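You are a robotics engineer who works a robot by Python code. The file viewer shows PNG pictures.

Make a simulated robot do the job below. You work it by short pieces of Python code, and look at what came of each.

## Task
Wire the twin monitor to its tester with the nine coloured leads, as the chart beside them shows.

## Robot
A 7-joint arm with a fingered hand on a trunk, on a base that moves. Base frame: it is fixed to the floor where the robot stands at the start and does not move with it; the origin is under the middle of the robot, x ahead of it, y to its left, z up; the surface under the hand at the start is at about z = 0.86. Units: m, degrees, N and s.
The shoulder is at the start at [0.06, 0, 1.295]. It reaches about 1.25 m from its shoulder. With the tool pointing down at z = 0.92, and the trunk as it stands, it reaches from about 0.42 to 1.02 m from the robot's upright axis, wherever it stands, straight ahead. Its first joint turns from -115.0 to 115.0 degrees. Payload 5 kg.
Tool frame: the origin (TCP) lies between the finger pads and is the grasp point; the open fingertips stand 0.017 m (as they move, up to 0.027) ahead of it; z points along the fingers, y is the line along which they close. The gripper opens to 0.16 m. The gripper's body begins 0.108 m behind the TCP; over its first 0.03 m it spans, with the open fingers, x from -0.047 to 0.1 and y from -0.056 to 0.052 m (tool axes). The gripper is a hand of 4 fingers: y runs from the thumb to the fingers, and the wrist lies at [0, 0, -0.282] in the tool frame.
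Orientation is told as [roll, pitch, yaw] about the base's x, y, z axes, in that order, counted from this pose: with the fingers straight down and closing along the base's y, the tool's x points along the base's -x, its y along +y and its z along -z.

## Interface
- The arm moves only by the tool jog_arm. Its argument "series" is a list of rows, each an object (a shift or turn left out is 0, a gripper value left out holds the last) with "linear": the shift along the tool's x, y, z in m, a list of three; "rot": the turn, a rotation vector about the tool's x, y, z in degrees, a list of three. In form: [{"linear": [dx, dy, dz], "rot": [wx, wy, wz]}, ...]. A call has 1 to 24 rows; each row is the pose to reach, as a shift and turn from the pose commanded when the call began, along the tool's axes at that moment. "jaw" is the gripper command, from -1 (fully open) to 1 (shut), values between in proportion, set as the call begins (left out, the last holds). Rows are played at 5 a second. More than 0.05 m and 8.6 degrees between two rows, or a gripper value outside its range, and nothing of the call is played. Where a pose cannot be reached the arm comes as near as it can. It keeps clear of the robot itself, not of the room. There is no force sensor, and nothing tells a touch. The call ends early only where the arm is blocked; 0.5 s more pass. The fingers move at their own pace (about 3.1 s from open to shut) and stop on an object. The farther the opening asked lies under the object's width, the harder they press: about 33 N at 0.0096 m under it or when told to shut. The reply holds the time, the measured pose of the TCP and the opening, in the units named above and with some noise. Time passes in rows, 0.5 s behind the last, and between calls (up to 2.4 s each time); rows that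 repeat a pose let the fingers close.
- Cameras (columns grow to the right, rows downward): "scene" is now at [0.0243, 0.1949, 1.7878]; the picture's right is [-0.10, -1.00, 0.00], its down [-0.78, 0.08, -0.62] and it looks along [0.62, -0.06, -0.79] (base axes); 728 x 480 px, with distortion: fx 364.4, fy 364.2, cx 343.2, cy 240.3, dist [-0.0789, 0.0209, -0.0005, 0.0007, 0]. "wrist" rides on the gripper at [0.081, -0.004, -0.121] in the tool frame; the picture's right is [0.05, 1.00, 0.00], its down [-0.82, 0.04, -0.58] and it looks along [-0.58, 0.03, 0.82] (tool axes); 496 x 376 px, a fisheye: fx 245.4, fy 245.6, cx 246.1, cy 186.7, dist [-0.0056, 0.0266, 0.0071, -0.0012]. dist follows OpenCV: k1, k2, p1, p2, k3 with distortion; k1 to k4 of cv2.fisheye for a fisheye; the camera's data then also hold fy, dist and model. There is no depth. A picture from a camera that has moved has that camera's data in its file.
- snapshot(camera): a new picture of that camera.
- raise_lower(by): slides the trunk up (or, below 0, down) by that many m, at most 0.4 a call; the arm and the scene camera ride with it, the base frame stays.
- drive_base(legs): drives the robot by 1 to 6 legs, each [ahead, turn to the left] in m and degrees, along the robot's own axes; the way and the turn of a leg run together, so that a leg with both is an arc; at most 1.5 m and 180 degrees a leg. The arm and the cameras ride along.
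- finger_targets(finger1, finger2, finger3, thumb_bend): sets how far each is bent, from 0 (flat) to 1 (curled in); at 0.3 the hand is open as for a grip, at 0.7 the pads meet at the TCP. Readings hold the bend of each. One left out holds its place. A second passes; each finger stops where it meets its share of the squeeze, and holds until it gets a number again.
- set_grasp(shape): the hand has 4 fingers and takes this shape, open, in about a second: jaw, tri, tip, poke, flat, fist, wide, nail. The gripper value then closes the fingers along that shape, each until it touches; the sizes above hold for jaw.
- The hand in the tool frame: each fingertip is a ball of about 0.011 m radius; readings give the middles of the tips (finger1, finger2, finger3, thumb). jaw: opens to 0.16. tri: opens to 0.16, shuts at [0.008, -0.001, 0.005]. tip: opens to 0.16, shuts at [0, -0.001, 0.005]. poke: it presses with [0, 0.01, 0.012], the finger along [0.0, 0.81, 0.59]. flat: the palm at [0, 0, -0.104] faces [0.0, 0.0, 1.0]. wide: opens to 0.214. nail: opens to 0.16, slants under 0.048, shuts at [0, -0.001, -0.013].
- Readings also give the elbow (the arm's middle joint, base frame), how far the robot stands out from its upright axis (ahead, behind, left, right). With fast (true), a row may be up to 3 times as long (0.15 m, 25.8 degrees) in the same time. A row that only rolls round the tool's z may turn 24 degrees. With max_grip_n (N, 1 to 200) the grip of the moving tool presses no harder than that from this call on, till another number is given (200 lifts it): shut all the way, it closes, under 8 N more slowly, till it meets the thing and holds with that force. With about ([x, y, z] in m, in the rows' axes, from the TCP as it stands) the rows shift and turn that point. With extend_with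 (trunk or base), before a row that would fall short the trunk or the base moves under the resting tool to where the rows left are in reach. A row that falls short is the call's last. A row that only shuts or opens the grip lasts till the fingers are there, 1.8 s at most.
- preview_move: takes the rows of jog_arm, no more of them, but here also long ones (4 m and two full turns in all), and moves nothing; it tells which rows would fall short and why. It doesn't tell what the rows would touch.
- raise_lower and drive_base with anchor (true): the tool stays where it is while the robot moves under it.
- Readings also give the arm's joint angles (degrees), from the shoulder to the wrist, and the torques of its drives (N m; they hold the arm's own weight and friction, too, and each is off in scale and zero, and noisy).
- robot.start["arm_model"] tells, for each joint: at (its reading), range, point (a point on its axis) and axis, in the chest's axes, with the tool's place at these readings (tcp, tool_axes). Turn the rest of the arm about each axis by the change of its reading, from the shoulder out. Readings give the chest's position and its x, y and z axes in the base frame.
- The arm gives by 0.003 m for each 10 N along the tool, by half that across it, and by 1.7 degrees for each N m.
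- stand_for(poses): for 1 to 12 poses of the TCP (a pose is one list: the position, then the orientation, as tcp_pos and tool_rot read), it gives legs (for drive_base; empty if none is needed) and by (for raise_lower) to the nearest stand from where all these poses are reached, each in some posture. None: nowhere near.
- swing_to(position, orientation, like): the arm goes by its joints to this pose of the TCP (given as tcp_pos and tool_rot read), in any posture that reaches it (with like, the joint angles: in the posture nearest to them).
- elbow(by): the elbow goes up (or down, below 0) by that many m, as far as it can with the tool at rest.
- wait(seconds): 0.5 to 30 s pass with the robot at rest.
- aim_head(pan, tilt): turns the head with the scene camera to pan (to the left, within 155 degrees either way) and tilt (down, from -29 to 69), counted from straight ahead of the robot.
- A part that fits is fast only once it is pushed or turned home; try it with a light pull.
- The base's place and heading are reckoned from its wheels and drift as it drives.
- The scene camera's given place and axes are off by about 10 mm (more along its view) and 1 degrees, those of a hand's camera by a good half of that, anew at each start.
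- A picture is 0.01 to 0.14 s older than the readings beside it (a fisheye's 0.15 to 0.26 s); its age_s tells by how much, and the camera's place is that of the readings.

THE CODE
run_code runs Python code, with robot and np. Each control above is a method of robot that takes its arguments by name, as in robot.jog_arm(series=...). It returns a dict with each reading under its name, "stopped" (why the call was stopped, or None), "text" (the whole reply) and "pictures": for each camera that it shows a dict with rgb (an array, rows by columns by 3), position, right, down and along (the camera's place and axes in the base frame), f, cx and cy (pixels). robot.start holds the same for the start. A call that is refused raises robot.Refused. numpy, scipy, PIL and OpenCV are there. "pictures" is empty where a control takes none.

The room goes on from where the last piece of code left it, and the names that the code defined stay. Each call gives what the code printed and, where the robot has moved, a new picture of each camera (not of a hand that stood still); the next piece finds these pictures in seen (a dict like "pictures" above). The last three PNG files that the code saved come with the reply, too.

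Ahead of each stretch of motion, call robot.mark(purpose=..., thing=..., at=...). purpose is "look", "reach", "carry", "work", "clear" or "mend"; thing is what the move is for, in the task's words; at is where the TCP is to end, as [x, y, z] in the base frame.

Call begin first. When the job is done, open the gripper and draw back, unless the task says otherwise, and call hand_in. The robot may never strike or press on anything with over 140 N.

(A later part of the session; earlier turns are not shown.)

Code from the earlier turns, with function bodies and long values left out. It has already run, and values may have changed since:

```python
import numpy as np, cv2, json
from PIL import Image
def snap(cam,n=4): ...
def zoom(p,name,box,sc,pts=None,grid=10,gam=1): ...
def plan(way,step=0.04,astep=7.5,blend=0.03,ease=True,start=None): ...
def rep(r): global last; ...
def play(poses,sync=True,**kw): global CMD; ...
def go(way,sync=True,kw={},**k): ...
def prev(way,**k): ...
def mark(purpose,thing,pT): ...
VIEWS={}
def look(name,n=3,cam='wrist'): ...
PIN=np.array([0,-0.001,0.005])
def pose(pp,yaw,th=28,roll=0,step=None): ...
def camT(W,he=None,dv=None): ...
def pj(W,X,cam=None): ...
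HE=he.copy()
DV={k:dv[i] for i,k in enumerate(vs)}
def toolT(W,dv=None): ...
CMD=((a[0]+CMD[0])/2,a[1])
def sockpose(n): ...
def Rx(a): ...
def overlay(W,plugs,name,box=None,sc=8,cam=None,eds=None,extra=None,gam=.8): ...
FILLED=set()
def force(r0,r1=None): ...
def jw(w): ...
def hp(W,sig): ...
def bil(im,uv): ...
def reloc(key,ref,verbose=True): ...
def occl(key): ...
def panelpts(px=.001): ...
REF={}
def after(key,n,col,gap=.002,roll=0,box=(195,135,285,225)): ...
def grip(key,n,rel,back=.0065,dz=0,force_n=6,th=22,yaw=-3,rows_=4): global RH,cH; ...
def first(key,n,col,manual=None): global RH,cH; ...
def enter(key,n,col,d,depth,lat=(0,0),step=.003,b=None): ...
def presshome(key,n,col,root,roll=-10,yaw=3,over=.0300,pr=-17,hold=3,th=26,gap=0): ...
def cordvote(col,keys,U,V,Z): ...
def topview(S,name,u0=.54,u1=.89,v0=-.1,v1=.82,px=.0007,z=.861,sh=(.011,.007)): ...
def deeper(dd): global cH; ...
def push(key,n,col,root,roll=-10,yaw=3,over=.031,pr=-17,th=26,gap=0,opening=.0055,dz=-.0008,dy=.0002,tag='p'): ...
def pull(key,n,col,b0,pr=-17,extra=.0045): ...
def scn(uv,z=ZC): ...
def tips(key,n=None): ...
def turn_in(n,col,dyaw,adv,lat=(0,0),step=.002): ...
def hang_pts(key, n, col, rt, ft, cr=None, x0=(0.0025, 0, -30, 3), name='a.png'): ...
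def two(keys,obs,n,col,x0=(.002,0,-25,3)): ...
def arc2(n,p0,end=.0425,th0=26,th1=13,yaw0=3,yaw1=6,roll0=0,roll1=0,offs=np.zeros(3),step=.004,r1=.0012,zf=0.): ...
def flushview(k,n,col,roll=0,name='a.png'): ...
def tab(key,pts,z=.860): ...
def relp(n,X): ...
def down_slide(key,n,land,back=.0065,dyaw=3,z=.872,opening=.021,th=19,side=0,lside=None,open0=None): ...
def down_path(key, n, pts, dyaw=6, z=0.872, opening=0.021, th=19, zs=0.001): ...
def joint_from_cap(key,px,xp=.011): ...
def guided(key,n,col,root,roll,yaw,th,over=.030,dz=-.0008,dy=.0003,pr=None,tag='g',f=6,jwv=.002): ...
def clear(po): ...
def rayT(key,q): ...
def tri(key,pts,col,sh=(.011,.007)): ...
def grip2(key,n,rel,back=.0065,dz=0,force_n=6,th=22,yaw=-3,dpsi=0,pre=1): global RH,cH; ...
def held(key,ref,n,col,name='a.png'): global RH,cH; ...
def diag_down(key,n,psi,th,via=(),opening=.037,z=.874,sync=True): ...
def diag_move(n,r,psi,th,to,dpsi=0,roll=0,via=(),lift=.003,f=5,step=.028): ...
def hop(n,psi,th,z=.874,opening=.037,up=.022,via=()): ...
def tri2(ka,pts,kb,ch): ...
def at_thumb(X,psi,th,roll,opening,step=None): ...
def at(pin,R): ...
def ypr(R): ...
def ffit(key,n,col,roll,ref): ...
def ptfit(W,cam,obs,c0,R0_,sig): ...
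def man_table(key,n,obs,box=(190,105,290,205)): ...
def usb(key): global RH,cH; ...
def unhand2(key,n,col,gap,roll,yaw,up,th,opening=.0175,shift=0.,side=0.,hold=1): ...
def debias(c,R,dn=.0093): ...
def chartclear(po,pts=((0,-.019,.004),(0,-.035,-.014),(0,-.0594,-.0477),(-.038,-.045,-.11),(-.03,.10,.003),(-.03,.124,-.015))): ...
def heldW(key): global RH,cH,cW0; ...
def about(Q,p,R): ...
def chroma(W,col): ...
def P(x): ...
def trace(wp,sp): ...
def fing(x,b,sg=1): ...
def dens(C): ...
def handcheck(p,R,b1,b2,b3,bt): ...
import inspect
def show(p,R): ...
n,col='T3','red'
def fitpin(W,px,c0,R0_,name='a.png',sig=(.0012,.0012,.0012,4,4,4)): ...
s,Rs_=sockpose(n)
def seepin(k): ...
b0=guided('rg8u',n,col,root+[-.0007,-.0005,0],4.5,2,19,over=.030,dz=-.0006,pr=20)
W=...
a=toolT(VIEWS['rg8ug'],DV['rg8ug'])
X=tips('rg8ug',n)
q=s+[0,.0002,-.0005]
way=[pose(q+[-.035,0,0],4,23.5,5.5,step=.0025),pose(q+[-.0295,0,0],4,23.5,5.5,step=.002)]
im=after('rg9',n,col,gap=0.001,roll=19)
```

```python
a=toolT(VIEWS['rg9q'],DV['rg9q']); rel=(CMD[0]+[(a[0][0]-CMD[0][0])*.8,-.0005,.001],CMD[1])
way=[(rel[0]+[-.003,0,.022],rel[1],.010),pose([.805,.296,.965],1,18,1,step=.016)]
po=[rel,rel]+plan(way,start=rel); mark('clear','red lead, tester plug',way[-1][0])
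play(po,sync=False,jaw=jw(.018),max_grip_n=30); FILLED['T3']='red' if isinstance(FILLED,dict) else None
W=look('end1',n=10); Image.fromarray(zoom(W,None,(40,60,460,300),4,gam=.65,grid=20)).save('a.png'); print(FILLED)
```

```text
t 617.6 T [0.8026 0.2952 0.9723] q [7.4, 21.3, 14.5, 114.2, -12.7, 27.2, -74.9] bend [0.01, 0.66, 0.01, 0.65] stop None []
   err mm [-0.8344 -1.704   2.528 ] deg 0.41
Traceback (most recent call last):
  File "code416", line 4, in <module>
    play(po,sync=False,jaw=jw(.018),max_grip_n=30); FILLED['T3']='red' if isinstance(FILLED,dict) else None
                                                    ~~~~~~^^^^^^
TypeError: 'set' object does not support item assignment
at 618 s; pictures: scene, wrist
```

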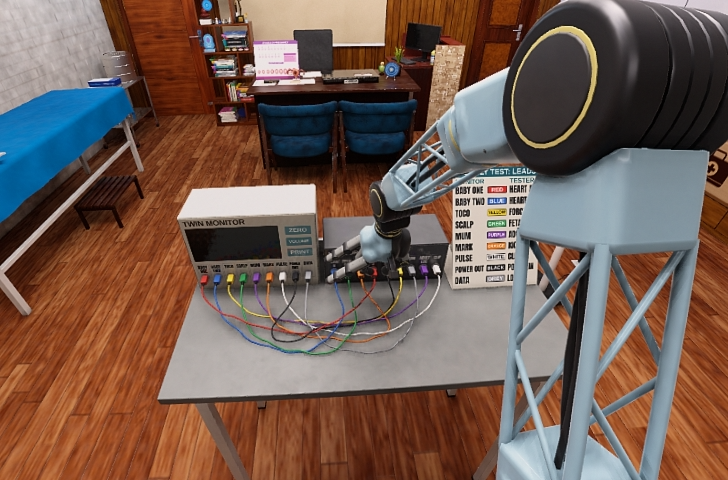

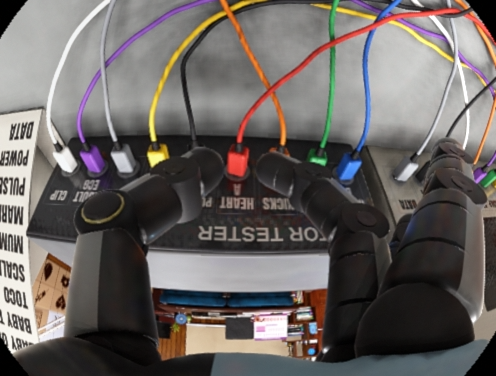

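```python
FILLED.add('T3')
W=look('end1',n=10); dv=reloc('end1',REF['T3']); cam=camT(W,HE,dv)
TC=dict(zip(['T%d'%i for i in range(9)],['blue','green','orange','red','black','yellow','grey','purple','white']))
pl=[(c_,sockpose(k)[0]-sockpose(k)[1][:,0]*.014,sockpose(k)[1]) for k,c_ in TC.items()]
A=overlay(W,pl,None,(40,120,380,210),5,cam,[],gam=.6); B=zoom(W,None,(40,120,380,210),5,gam=.6)
Image.fromarray(np.vstack([A,B])).save('a.png')
Image.fromarray(np.hstack([overlay(W,[('red',s-Rs_[:,0]*.014,Rs_@Rx(16))],None,(215,130,260,195),13,cam,[],extra=(cam,[n]),gam=.6),zoom(W,None,(215,130,260,195),13,gam=.6)])).save('b.png')
```

```text
reloc end1 on rr3 n 2500 corr 0.9 dv [ 2.1  0.1 -3.1  4.8  3.8  9.2]
at 618 s; pictures: a.png, b.png
```

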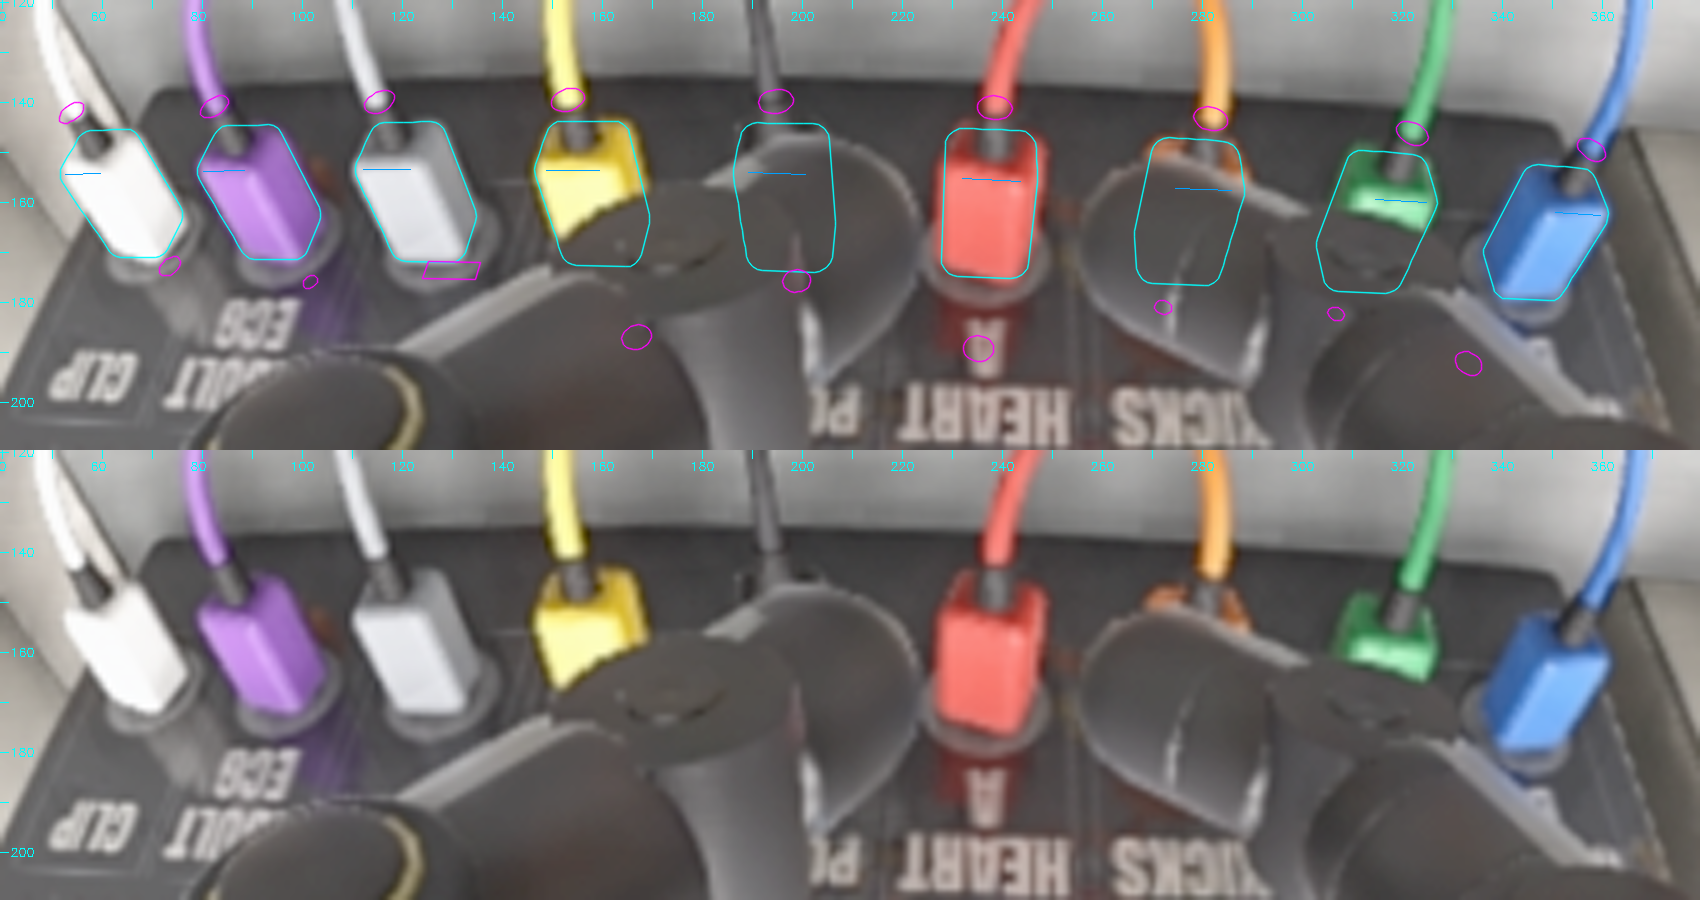

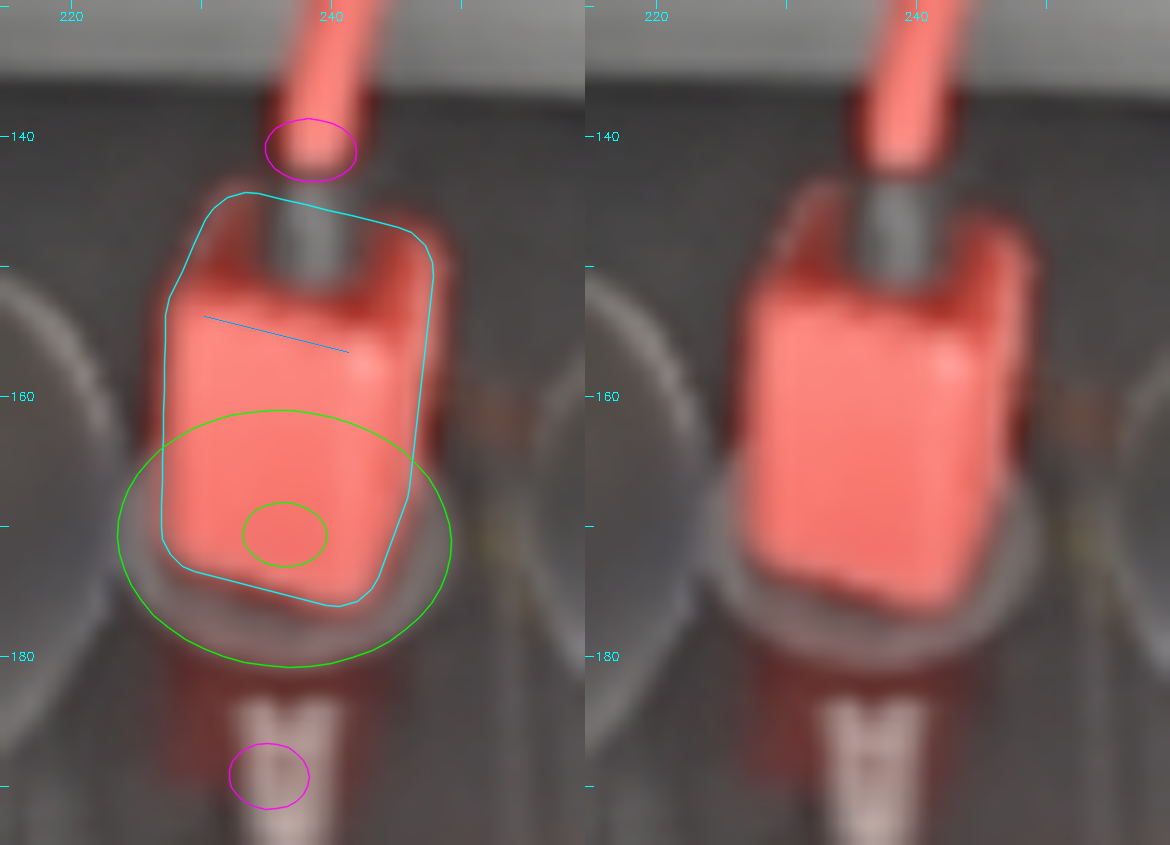

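```python
w=pose([.715,.36,1.05],10,14,0,step=.013)
prev([w]); mark('clear','twin monitor, tester and leads',w[0])
go([w],sync=False,kw=dict(jaw=-1,max_grip_n=30))
W=look('end2',n=10); Image.fromarray(cv2.resize(cv2.rotate(W['rgb'],cv2.ROTATE_180),None,fx=3,fy=3,interpolation=cv2.INTER_CUBIC)).save('a.png')
S=snap('scene',10); zoom(S,'b.png',(165,160,555,370),4,grid=0); print(last['grip_width'],last['bend'])
```

```text
13 rows
every row is in reach
fingertips at the last pose, as now bent (base frame): [[0.801, 0.147, 1.063], [0.805, 0.037, 1.05], [0.857, 0.132, 1.078], [0.794, -0.004, 1.053]]
t 620.7 T [0.7126 0.3595 1.056 ] q [7.5, 9.2, 21.2, 118.1, -6.7, 39.0, -81.7] bend [0.01, 0.3, 0.01, 0.3] stop None []
   err mm [-0.9921 -1.2511  1.1485] deg 0.54
0.16 [0.01, 0.3, 0.01, 0.3]
at 621 s; pictures: scene, wrist, a.png, b.png
```

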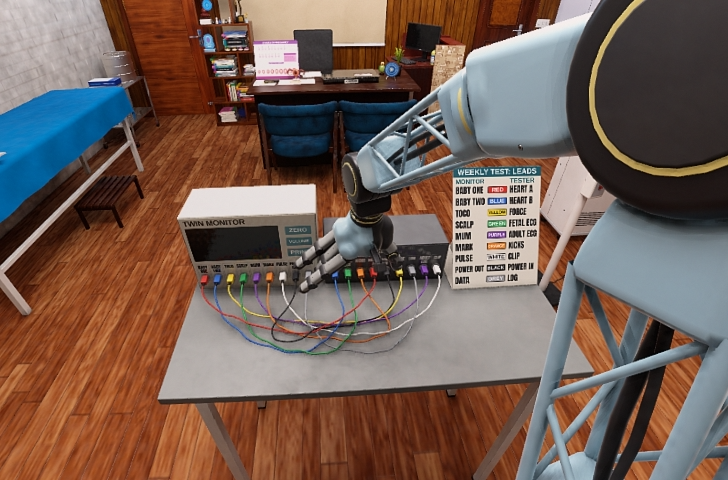

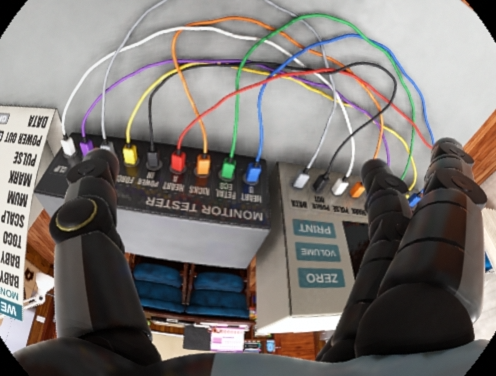

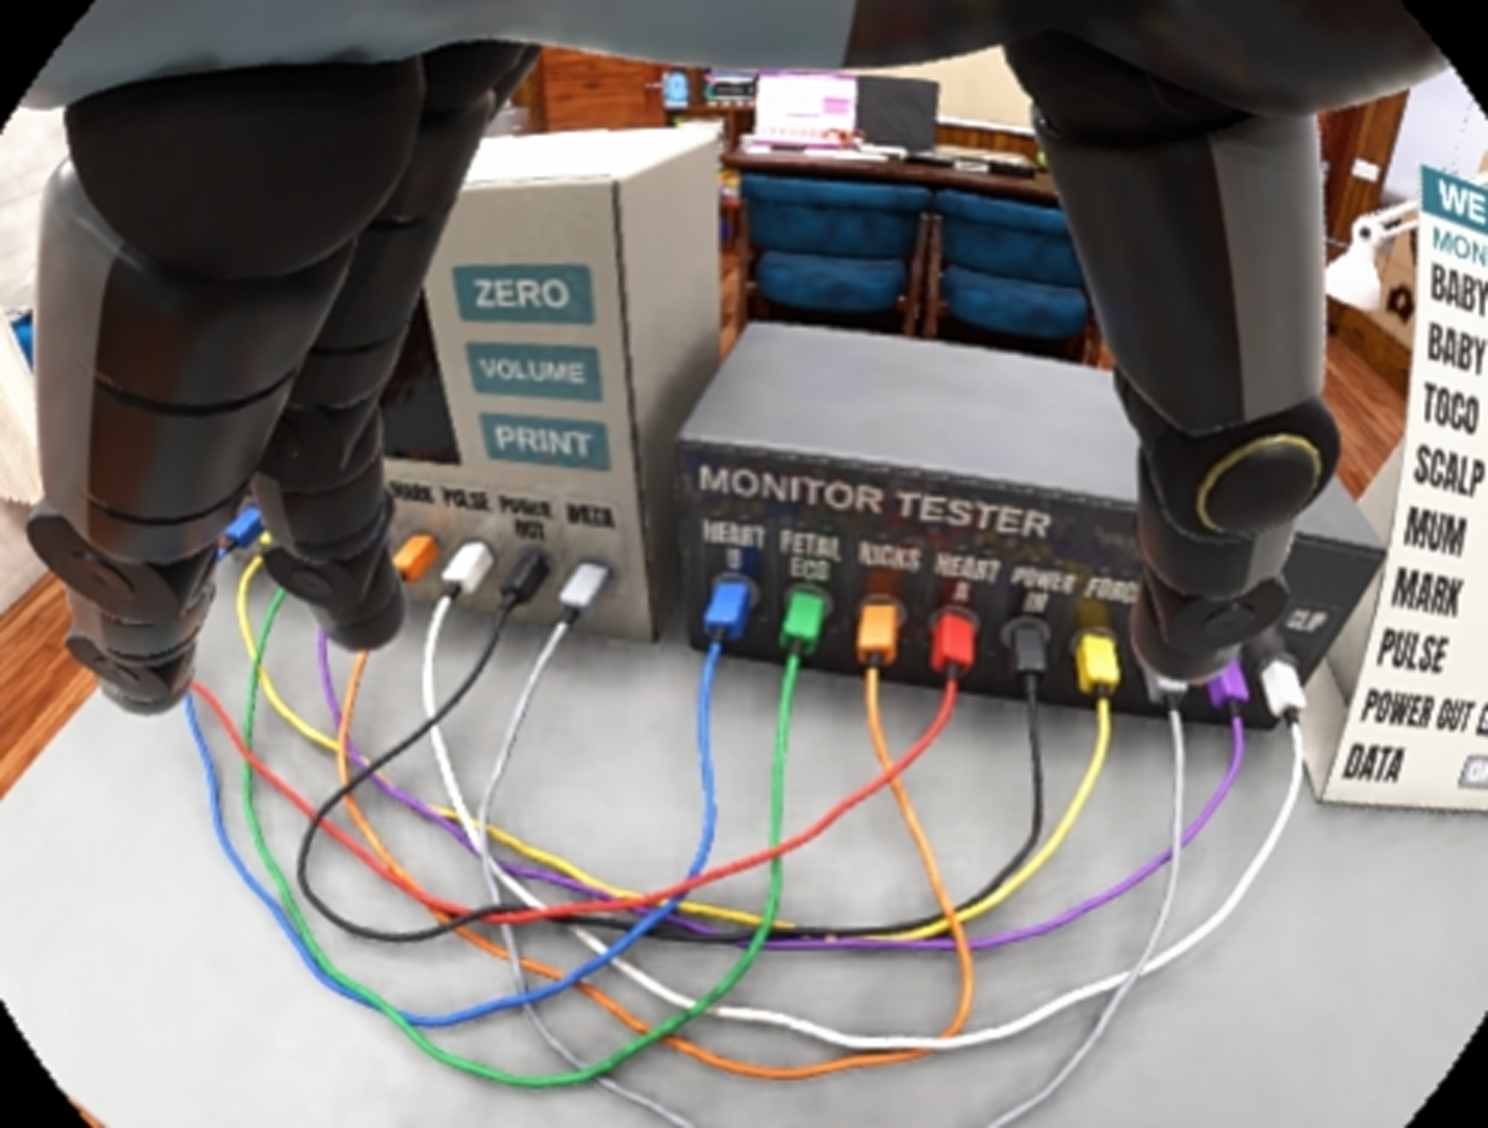

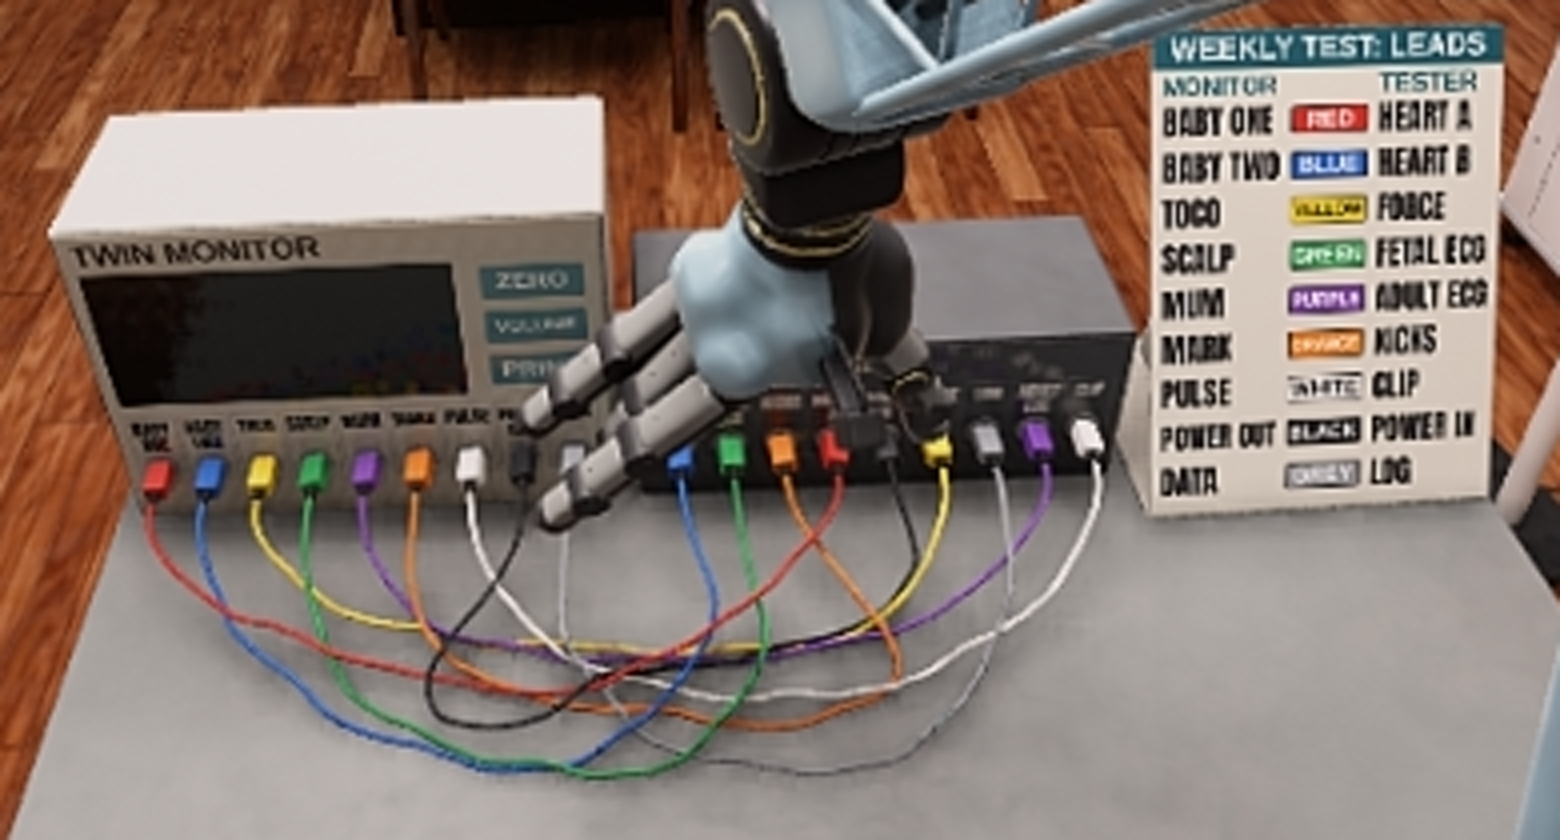

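```python
W=VIEWS['end2']
try: dv=reloc('end2','end1')
except Exception as ex: print(ex); dv=None
cam=camT(W,HE,dv)
MC=dict(zip(['M%d'%i for i in range(9)],['red','blue','yellow','green','purple','orange','white','black','grey']))
ALL={**TC,**MC}
pl=[(c_,sockpose(k)[0]-sockpose(k)[1][:,0]*.014,sockpose(k)[1]) for k,c_ in ALL.items()]
A=overlay(W,pl,None,(55,130,250,200),8,cam,[],gam=.6); B=zoom(W,None,(55,130,250,200),8,gam=.6)
Image.fromarray(np.vstack([A,B])).save('a.png')
A=overlay(W,pl,None,(240,155,435,225),8,cam,[],gam=.7); B=zoom(W,None,(240,155,435,225),8,gam=.7)
Image.fromarray(np.vstack([A,B])).save('b.png')
zoom(S,'c.png',(192,258,322,298),12,grid=0,gam=.8)
```

```text
reloc end2 on end1 n 2500 corr 0.49 dv [ 0.3  0.3 -0.2 -0.8  1.1  2.6]
at 621 s; pictures: a.png, b.png, c.png
```

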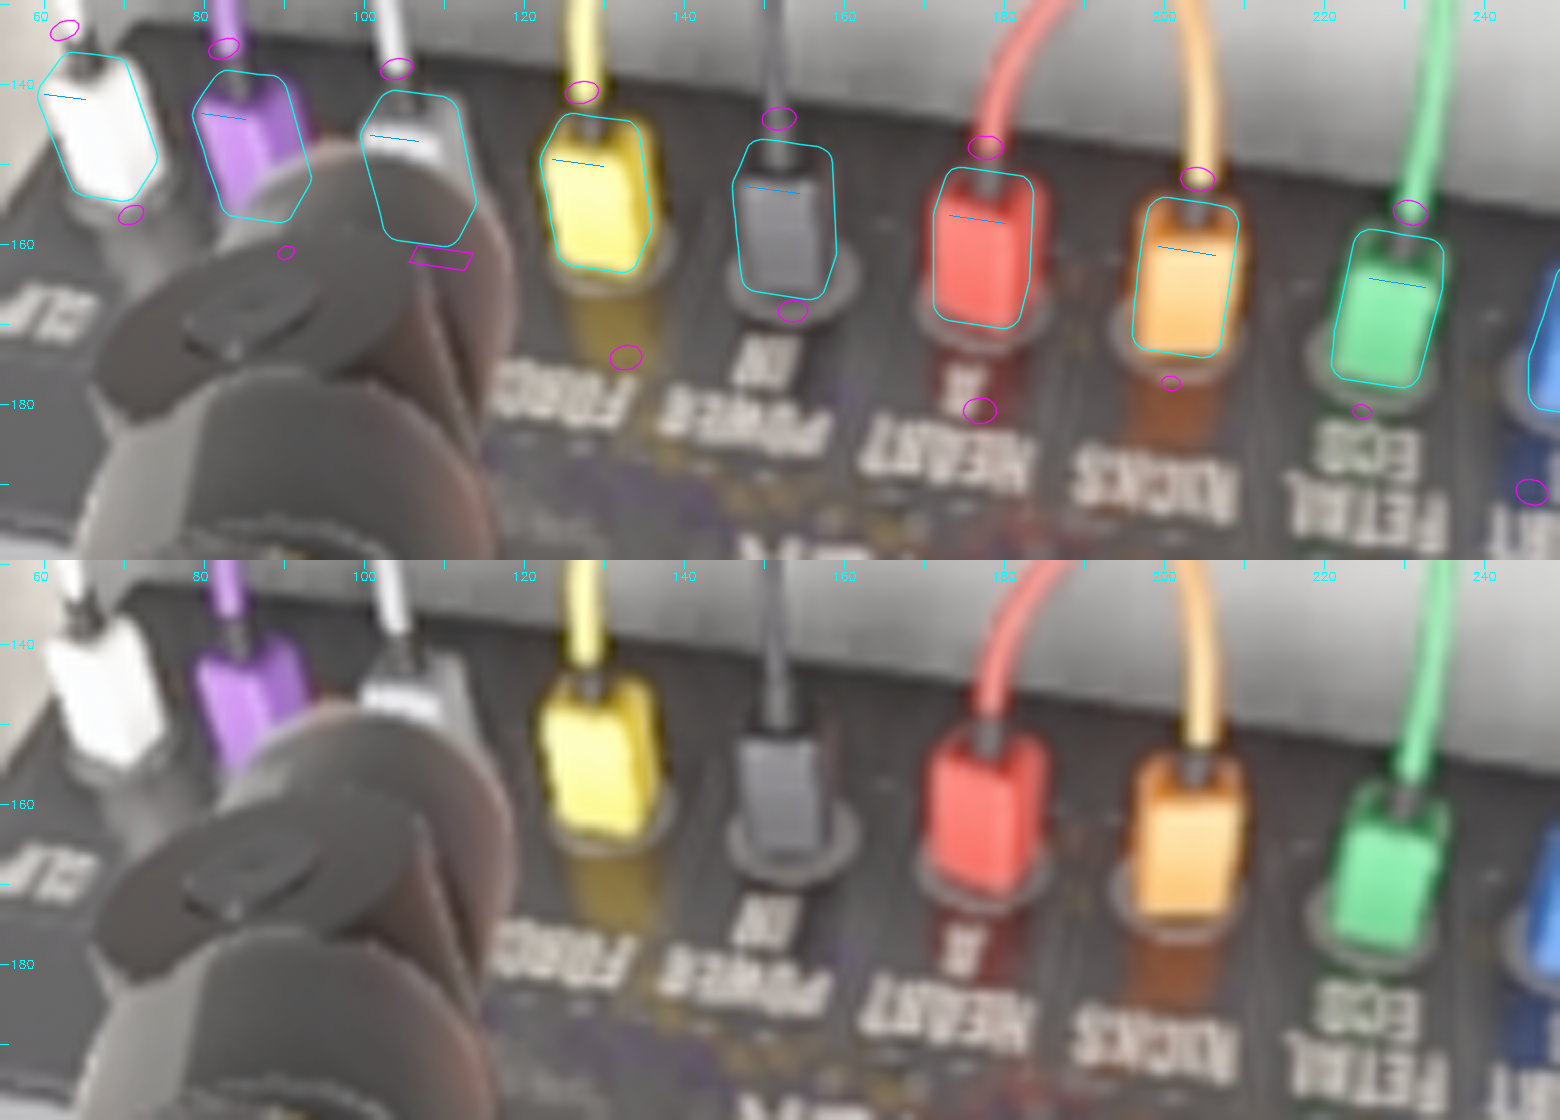

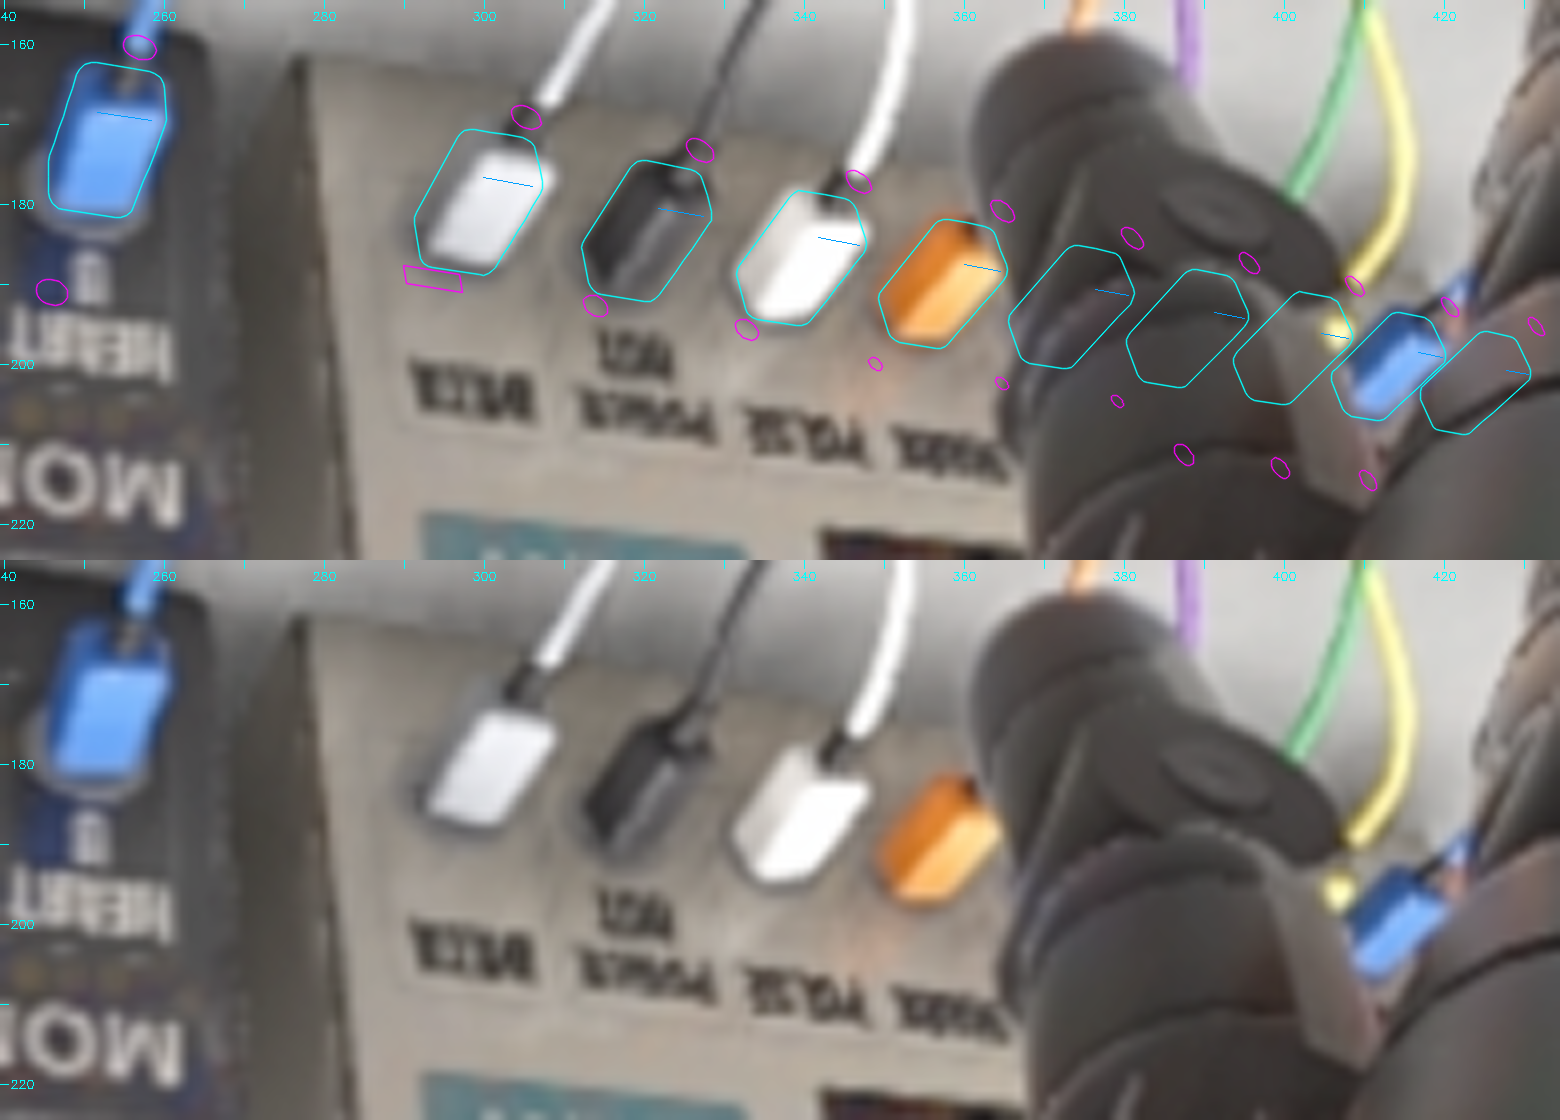

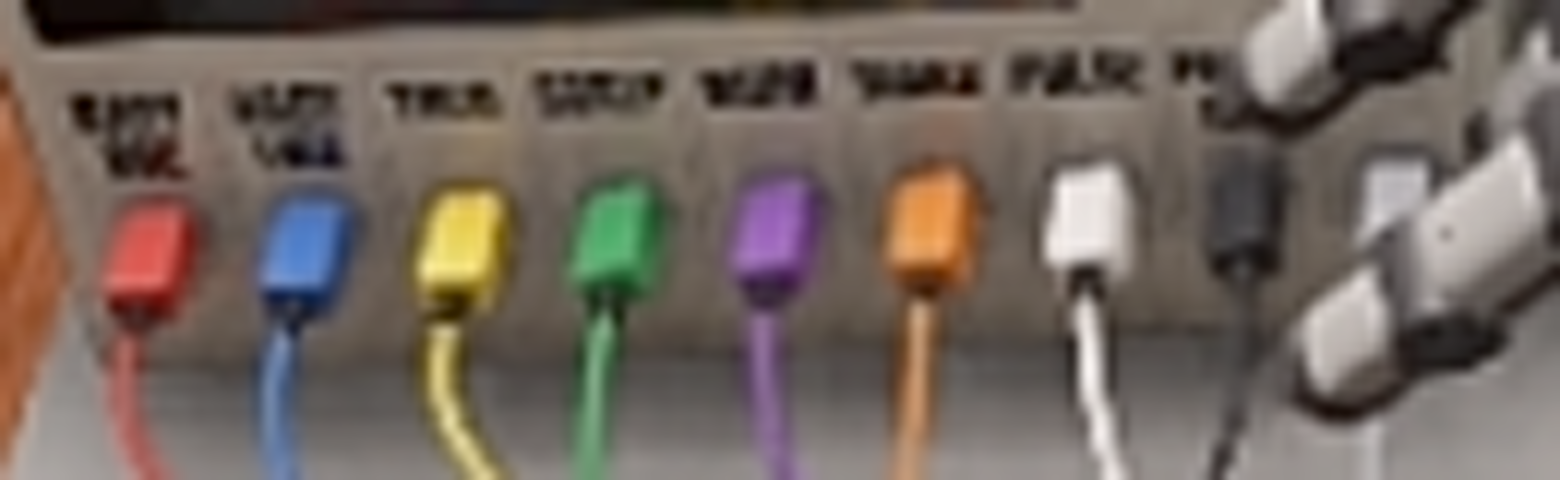

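```python
for k in ['M%d'%i for i in range(9)]+['T0','T6']: print(k,sockpose(k)[0].round(4),sockpose(k)[1][:,0].round(3),REF.get(k))
s8=sockpose('M8')[0]; cand=[]
for k,W in VIEWS.items():
    if 'rd' not in W or W['rgb'].shape[1]!=496: continue
    try: cam=camT(W,HE,DV.get(k))
    except Exception as ex: continue
    uv=pj(W,s8-[.014,0,0],cam)[0]; d=np.linalg.norm(cam[0]-s8)
    if 20<uv[0]<476 and 20<uv[1]<340 and d<.30 and W['rd']['time_s']>55: cand.append((W['rd']['time_s'],k,uv.round().astype(int).tolist(),round(d,3),k in DV))
cand.sort(); print(cand)
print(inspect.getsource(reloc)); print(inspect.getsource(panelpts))
```

```text
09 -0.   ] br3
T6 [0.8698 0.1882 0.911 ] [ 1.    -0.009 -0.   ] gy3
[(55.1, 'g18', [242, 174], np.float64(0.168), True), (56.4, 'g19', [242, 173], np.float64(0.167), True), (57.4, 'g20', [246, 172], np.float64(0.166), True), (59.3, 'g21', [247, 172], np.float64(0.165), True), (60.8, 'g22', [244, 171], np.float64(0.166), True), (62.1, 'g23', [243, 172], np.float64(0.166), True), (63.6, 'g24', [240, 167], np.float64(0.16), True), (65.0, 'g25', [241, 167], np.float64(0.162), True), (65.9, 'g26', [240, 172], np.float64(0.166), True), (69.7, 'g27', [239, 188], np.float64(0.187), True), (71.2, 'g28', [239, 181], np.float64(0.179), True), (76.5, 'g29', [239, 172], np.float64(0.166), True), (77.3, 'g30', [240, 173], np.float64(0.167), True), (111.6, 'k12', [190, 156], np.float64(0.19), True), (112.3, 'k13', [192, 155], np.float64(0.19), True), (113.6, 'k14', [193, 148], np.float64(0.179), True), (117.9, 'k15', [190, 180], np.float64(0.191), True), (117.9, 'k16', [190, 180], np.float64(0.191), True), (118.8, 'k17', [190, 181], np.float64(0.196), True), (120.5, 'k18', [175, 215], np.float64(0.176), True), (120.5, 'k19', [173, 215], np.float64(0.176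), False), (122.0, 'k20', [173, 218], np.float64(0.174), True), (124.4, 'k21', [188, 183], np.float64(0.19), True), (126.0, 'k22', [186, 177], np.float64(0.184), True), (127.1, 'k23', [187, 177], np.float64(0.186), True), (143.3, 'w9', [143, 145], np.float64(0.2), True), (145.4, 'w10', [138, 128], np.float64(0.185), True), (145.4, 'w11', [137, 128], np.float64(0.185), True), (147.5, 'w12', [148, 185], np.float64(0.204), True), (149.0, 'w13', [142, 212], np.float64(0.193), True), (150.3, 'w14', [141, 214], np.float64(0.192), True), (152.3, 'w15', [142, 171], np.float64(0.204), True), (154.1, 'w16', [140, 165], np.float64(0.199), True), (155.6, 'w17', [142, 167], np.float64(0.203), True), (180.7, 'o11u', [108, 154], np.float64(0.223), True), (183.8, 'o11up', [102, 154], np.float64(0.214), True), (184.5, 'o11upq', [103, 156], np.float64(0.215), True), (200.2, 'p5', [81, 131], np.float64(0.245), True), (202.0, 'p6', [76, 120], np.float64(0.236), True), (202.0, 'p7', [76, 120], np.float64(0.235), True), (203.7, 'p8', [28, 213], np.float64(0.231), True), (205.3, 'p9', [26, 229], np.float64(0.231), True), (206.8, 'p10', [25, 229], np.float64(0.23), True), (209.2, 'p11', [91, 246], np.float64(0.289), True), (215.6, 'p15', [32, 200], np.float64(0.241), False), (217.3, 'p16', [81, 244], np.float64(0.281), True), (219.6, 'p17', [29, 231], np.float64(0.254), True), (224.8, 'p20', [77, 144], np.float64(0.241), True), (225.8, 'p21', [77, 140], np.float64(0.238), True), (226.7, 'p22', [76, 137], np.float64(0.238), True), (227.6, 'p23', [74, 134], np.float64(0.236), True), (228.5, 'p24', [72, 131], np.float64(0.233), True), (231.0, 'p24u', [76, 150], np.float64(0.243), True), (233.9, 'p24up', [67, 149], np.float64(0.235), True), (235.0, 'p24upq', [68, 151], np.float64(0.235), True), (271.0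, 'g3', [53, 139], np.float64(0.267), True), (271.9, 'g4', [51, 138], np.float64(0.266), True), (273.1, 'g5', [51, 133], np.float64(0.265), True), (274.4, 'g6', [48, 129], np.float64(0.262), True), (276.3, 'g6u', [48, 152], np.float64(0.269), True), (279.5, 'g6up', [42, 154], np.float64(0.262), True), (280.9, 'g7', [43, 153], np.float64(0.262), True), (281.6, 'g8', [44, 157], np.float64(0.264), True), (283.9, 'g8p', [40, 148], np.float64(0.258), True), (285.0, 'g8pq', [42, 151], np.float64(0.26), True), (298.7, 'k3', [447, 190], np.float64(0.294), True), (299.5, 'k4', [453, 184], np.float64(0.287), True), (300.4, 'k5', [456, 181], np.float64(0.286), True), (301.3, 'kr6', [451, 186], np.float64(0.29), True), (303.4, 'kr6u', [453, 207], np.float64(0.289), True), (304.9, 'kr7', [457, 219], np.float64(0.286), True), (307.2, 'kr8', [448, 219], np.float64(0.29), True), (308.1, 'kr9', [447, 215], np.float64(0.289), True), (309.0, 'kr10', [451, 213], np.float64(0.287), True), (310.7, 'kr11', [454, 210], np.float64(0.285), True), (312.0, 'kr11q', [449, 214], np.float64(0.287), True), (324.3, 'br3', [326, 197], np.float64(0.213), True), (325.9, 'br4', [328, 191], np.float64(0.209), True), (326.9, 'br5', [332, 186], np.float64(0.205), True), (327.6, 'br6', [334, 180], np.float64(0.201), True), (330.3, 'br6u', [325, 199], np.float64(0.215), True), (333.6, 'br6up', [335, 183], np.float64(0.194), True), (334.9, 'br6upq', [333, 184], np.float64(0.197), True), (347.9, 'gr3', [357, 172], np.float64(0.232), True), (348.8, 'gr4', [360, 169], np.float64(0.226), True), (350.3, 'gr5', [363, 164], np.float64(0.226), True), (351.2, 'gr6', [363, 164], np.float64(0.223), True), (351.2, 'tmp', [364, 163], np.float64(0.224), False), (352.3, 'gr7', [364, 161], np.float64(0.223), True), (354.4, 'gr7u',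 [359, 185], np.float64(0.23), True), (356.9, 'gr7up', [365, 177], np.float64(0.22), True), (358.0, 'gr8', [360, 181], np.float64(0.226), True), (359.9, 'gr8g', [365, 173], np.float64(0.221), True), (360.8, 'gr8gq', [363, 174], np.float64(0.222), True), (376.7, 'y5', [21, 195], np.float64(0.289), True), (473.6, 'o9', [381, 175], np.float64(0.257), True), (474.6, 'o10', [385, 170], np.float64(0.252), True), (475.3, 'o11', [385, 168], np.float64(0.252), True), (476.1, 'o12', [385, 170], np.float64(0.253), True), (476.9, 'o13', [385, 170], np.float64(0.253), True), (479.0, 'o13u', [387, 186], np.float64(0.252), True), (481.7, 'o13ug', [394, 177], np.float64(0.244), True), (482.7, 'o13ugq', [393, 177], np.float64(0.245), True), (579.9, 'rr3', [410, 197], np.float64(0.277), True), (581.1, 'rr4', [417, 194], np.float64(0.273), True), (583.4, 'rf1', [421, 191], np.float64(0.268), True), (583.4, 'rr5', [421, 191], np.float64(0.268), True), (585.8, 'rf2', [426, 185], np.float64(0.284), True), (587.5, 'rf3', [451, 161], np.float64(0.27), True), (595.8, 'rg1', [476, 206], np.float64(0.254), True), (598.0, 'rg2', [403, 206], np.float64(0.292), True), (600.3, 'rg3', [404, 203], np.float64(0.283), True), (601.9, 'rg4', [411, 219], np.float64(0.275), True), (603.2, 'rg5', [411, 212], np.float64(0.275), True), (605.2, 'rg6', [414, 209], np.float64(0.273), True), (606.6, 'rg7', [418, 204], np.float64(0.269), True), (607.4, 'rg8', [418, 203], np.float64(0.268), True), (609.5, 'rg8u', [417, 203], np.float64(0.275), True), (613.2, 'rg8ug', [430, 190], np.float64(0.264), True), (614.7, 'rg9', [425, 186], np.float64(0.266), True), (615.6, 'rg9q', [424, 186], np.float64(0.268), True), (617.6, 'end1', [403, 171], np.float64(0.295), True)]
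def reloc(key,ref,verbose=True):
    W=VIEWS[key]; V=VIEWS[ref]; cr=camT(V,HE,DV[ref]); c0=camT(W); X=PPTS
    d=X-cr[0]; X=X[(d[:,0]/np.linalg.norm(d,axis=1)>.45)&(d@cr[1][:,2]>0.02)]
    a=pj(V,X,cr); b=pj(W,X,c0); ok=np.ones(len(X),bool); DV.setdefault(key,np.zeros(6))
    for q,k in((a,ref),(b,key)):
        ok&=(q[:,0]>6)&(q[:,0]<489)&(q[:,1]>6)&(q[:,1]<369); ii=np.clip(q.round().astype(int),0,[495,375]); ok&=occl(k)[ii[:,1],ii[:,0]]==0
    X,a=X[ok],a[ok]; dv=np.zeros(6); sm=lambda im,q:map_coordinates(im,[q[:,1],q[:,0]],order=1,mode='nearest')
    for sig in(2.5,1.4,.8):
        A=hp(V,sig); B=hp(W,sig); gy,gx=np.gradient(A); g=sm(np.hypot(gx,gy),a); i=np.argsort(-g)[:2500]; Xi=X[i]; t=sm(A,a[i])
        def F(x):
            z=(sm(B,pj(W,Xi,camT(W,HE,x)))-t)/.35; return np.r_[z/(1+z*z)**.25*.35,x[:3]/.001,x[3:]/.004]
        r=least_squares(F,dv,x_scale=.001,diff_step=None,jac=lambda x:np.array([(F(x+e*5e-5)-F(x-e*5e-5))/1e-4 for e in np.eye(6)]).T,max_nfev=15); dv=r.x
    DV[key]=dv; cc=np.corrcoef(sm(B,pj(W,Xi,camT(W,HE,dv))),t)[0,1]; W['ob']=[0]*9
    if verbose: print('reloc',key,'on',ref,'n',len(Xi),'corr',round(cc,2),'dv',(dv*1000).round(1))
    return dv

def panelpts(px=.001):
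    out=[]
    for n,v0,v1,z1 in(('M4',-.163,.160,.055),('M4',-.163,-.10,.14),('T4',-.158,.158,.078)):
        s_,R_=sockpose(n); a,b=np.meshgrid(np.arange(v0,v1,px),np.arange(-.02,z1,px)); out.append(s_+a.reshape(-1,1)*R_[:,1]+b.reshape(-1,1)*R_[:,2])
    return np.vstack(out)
at 621 s; pictures: none, as the robot has not moved
```

```python
for k in ['M5','M6','M7','M8']: print(k,sockpose(k)[0].round(4),sockpose(k)[1][:,0].round(3),REF.get(k))
def tile(k,sk='M8',cl='grey',sc=7):
    W=VIEWS[k]; cam=camT(W,HE,DV.get(k)); s_,R_=sockpose(sk); c=s_-R_[:,0]*.014
    u,v=pj(W,c,cam)[0].round().astype(int); u=int(np.clip(u,28,468)); box=(u-28,v-32,u+28,v+32)
    im=overlay(W,[(cl,c,R_)],None,box,sc,cam,[],extra=(cam,[sk]),gam=.8); cv2.putText(im,'%s %.0f'%(k,W['rd']['time_s']),(120,440),0,.7,(255,255,0),2); return im
sel=['g29','g30','k13','k22','w16','o11up','p24u','br3','br6u','gr7u','o13u','end1']
ims=[tile(k) for k in sel]
Image.fromarray(np.vstack([np.hstack(ims[i:i+4]) for i in range(0,12,4)])).save('a.png')
```

```text
M5 [0.8738 0.5841 0.911 ] [ 1.    -0.011 -0.   ] None
M6 [0.8734 0.5481 0.911 ] [ 1.    -0.011 -0.   ] None
M7 [0.8731 0.512  0.911 ] [ 1.    -0.011 -0.   ] None
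M8 [0.8727 0.476  0.911 ] [ 1.    -0.011 -0.   ] None
at 621 s; pictures: a.png
```

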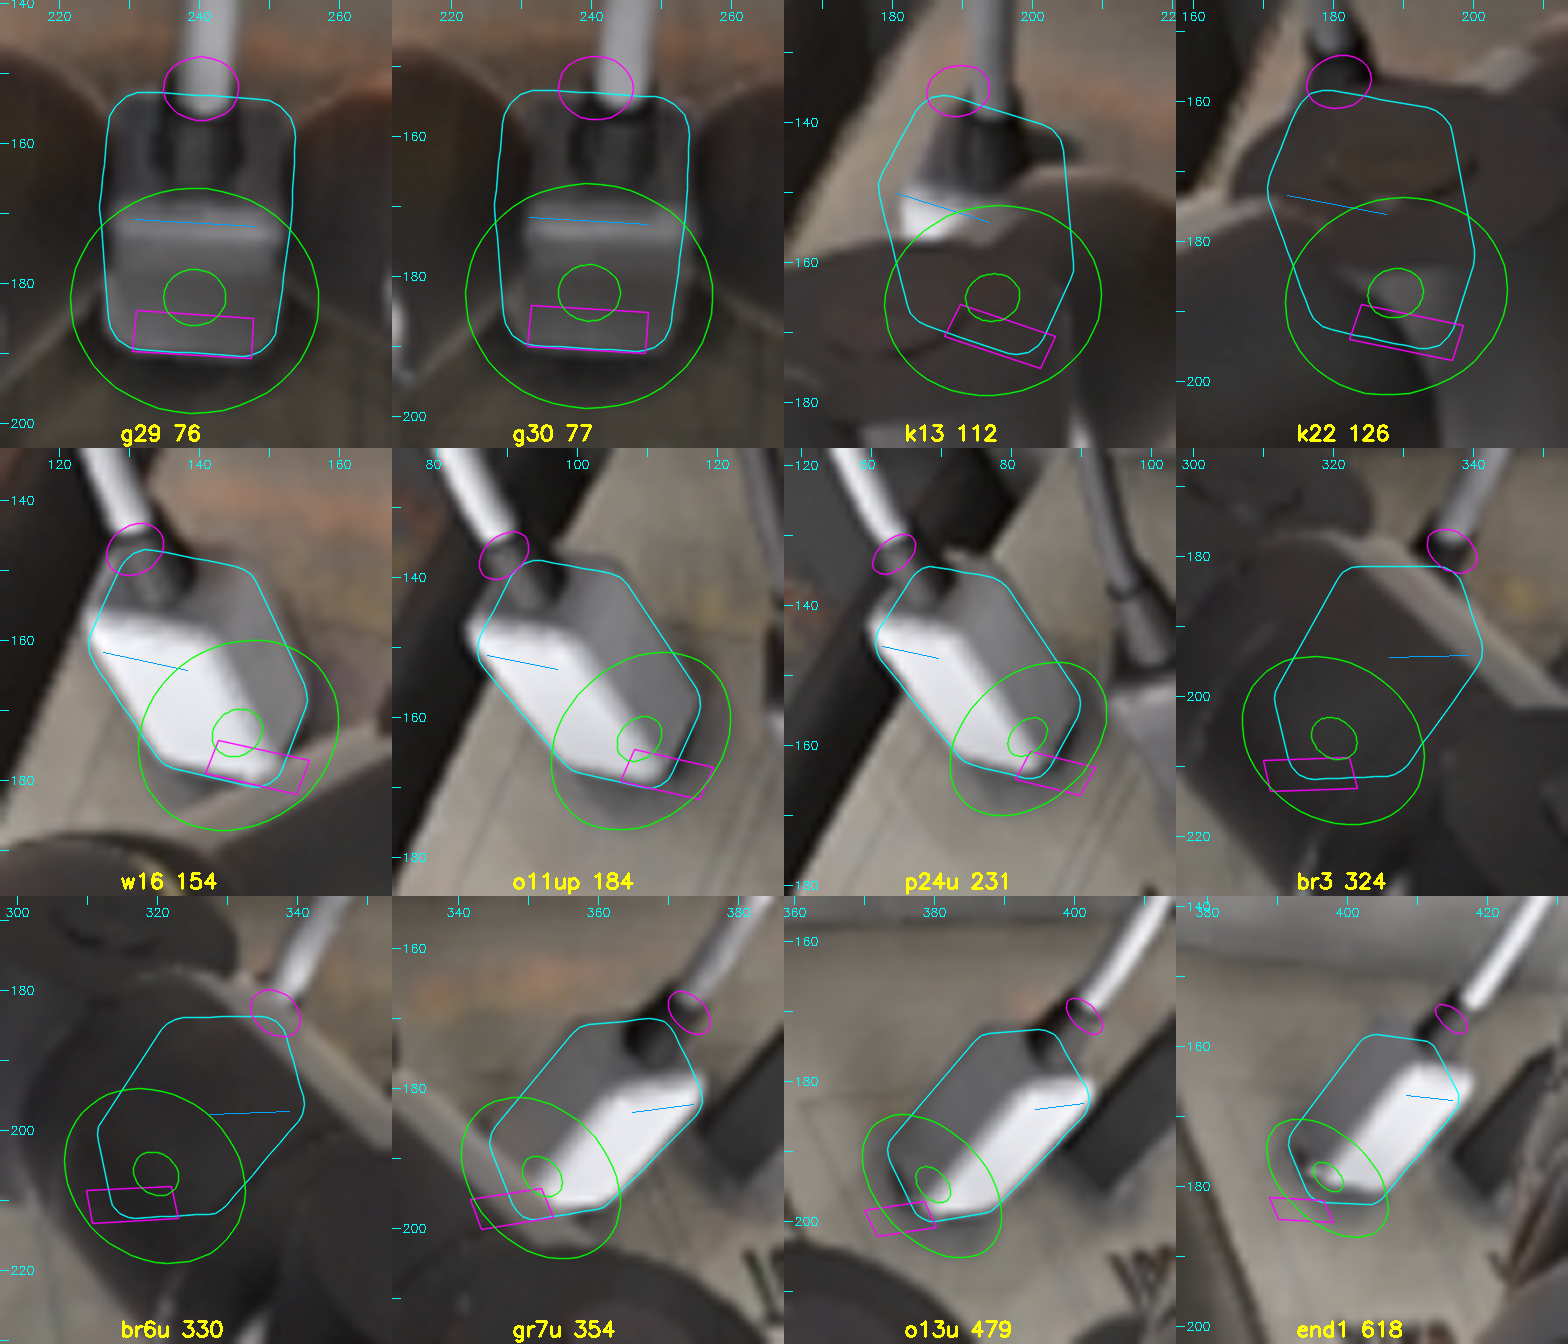

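```python
def tile2(k,sk='M8',cl='grey',sc=12,gap=0,ov=True,gam=.8,h=22):
    W=VIEWS[k]; cam=camT(W,HE,DV.get(k)); s_,R_=sockpose(sk); c=s_-R_[:,0]*.014
    u,v=pj(W,c,cam)[0].round().astype(int); u=int(np.clip(u,h,496-h)); box=(u-h,v-h-2,u+h,v+h-2)
    im=overlay(W,[(cl,c-R_[:,0]*gap,R_)],None,box,sc,cam,[],extra=(cam,[sk]),gam=gam) if ov else zoom(W,None,box,sc,gam=gam)
    cv2.putText(im,'%s %.0f'%(k,W['rd']['time_s']),(150,im.shape[0]-8),0,.7,(255,255,0),2); return im
sel=['p24u','g8p','o13u','rg8u','end1','end2']
ims=[tile2(k,ov=False) for k in sel]
Image.fromarray(np.vstack([np.hstack(ims[i:i+3]) for i in range(0,6,3)])).save('a.png')
sel=['rg2','rg4','rg7','rg9q','end1','rr3']
ims=[tile2(k,'T6',ov=(i%2==0)) for i,k in enumerate(sel)]
Image.fromarray(np.vstack([np.hstack(ims[i:i+3]) for i in range(0,6,3)])).save('b.png')
```

```text
at 621 s; pictures: a.png, b.png
```

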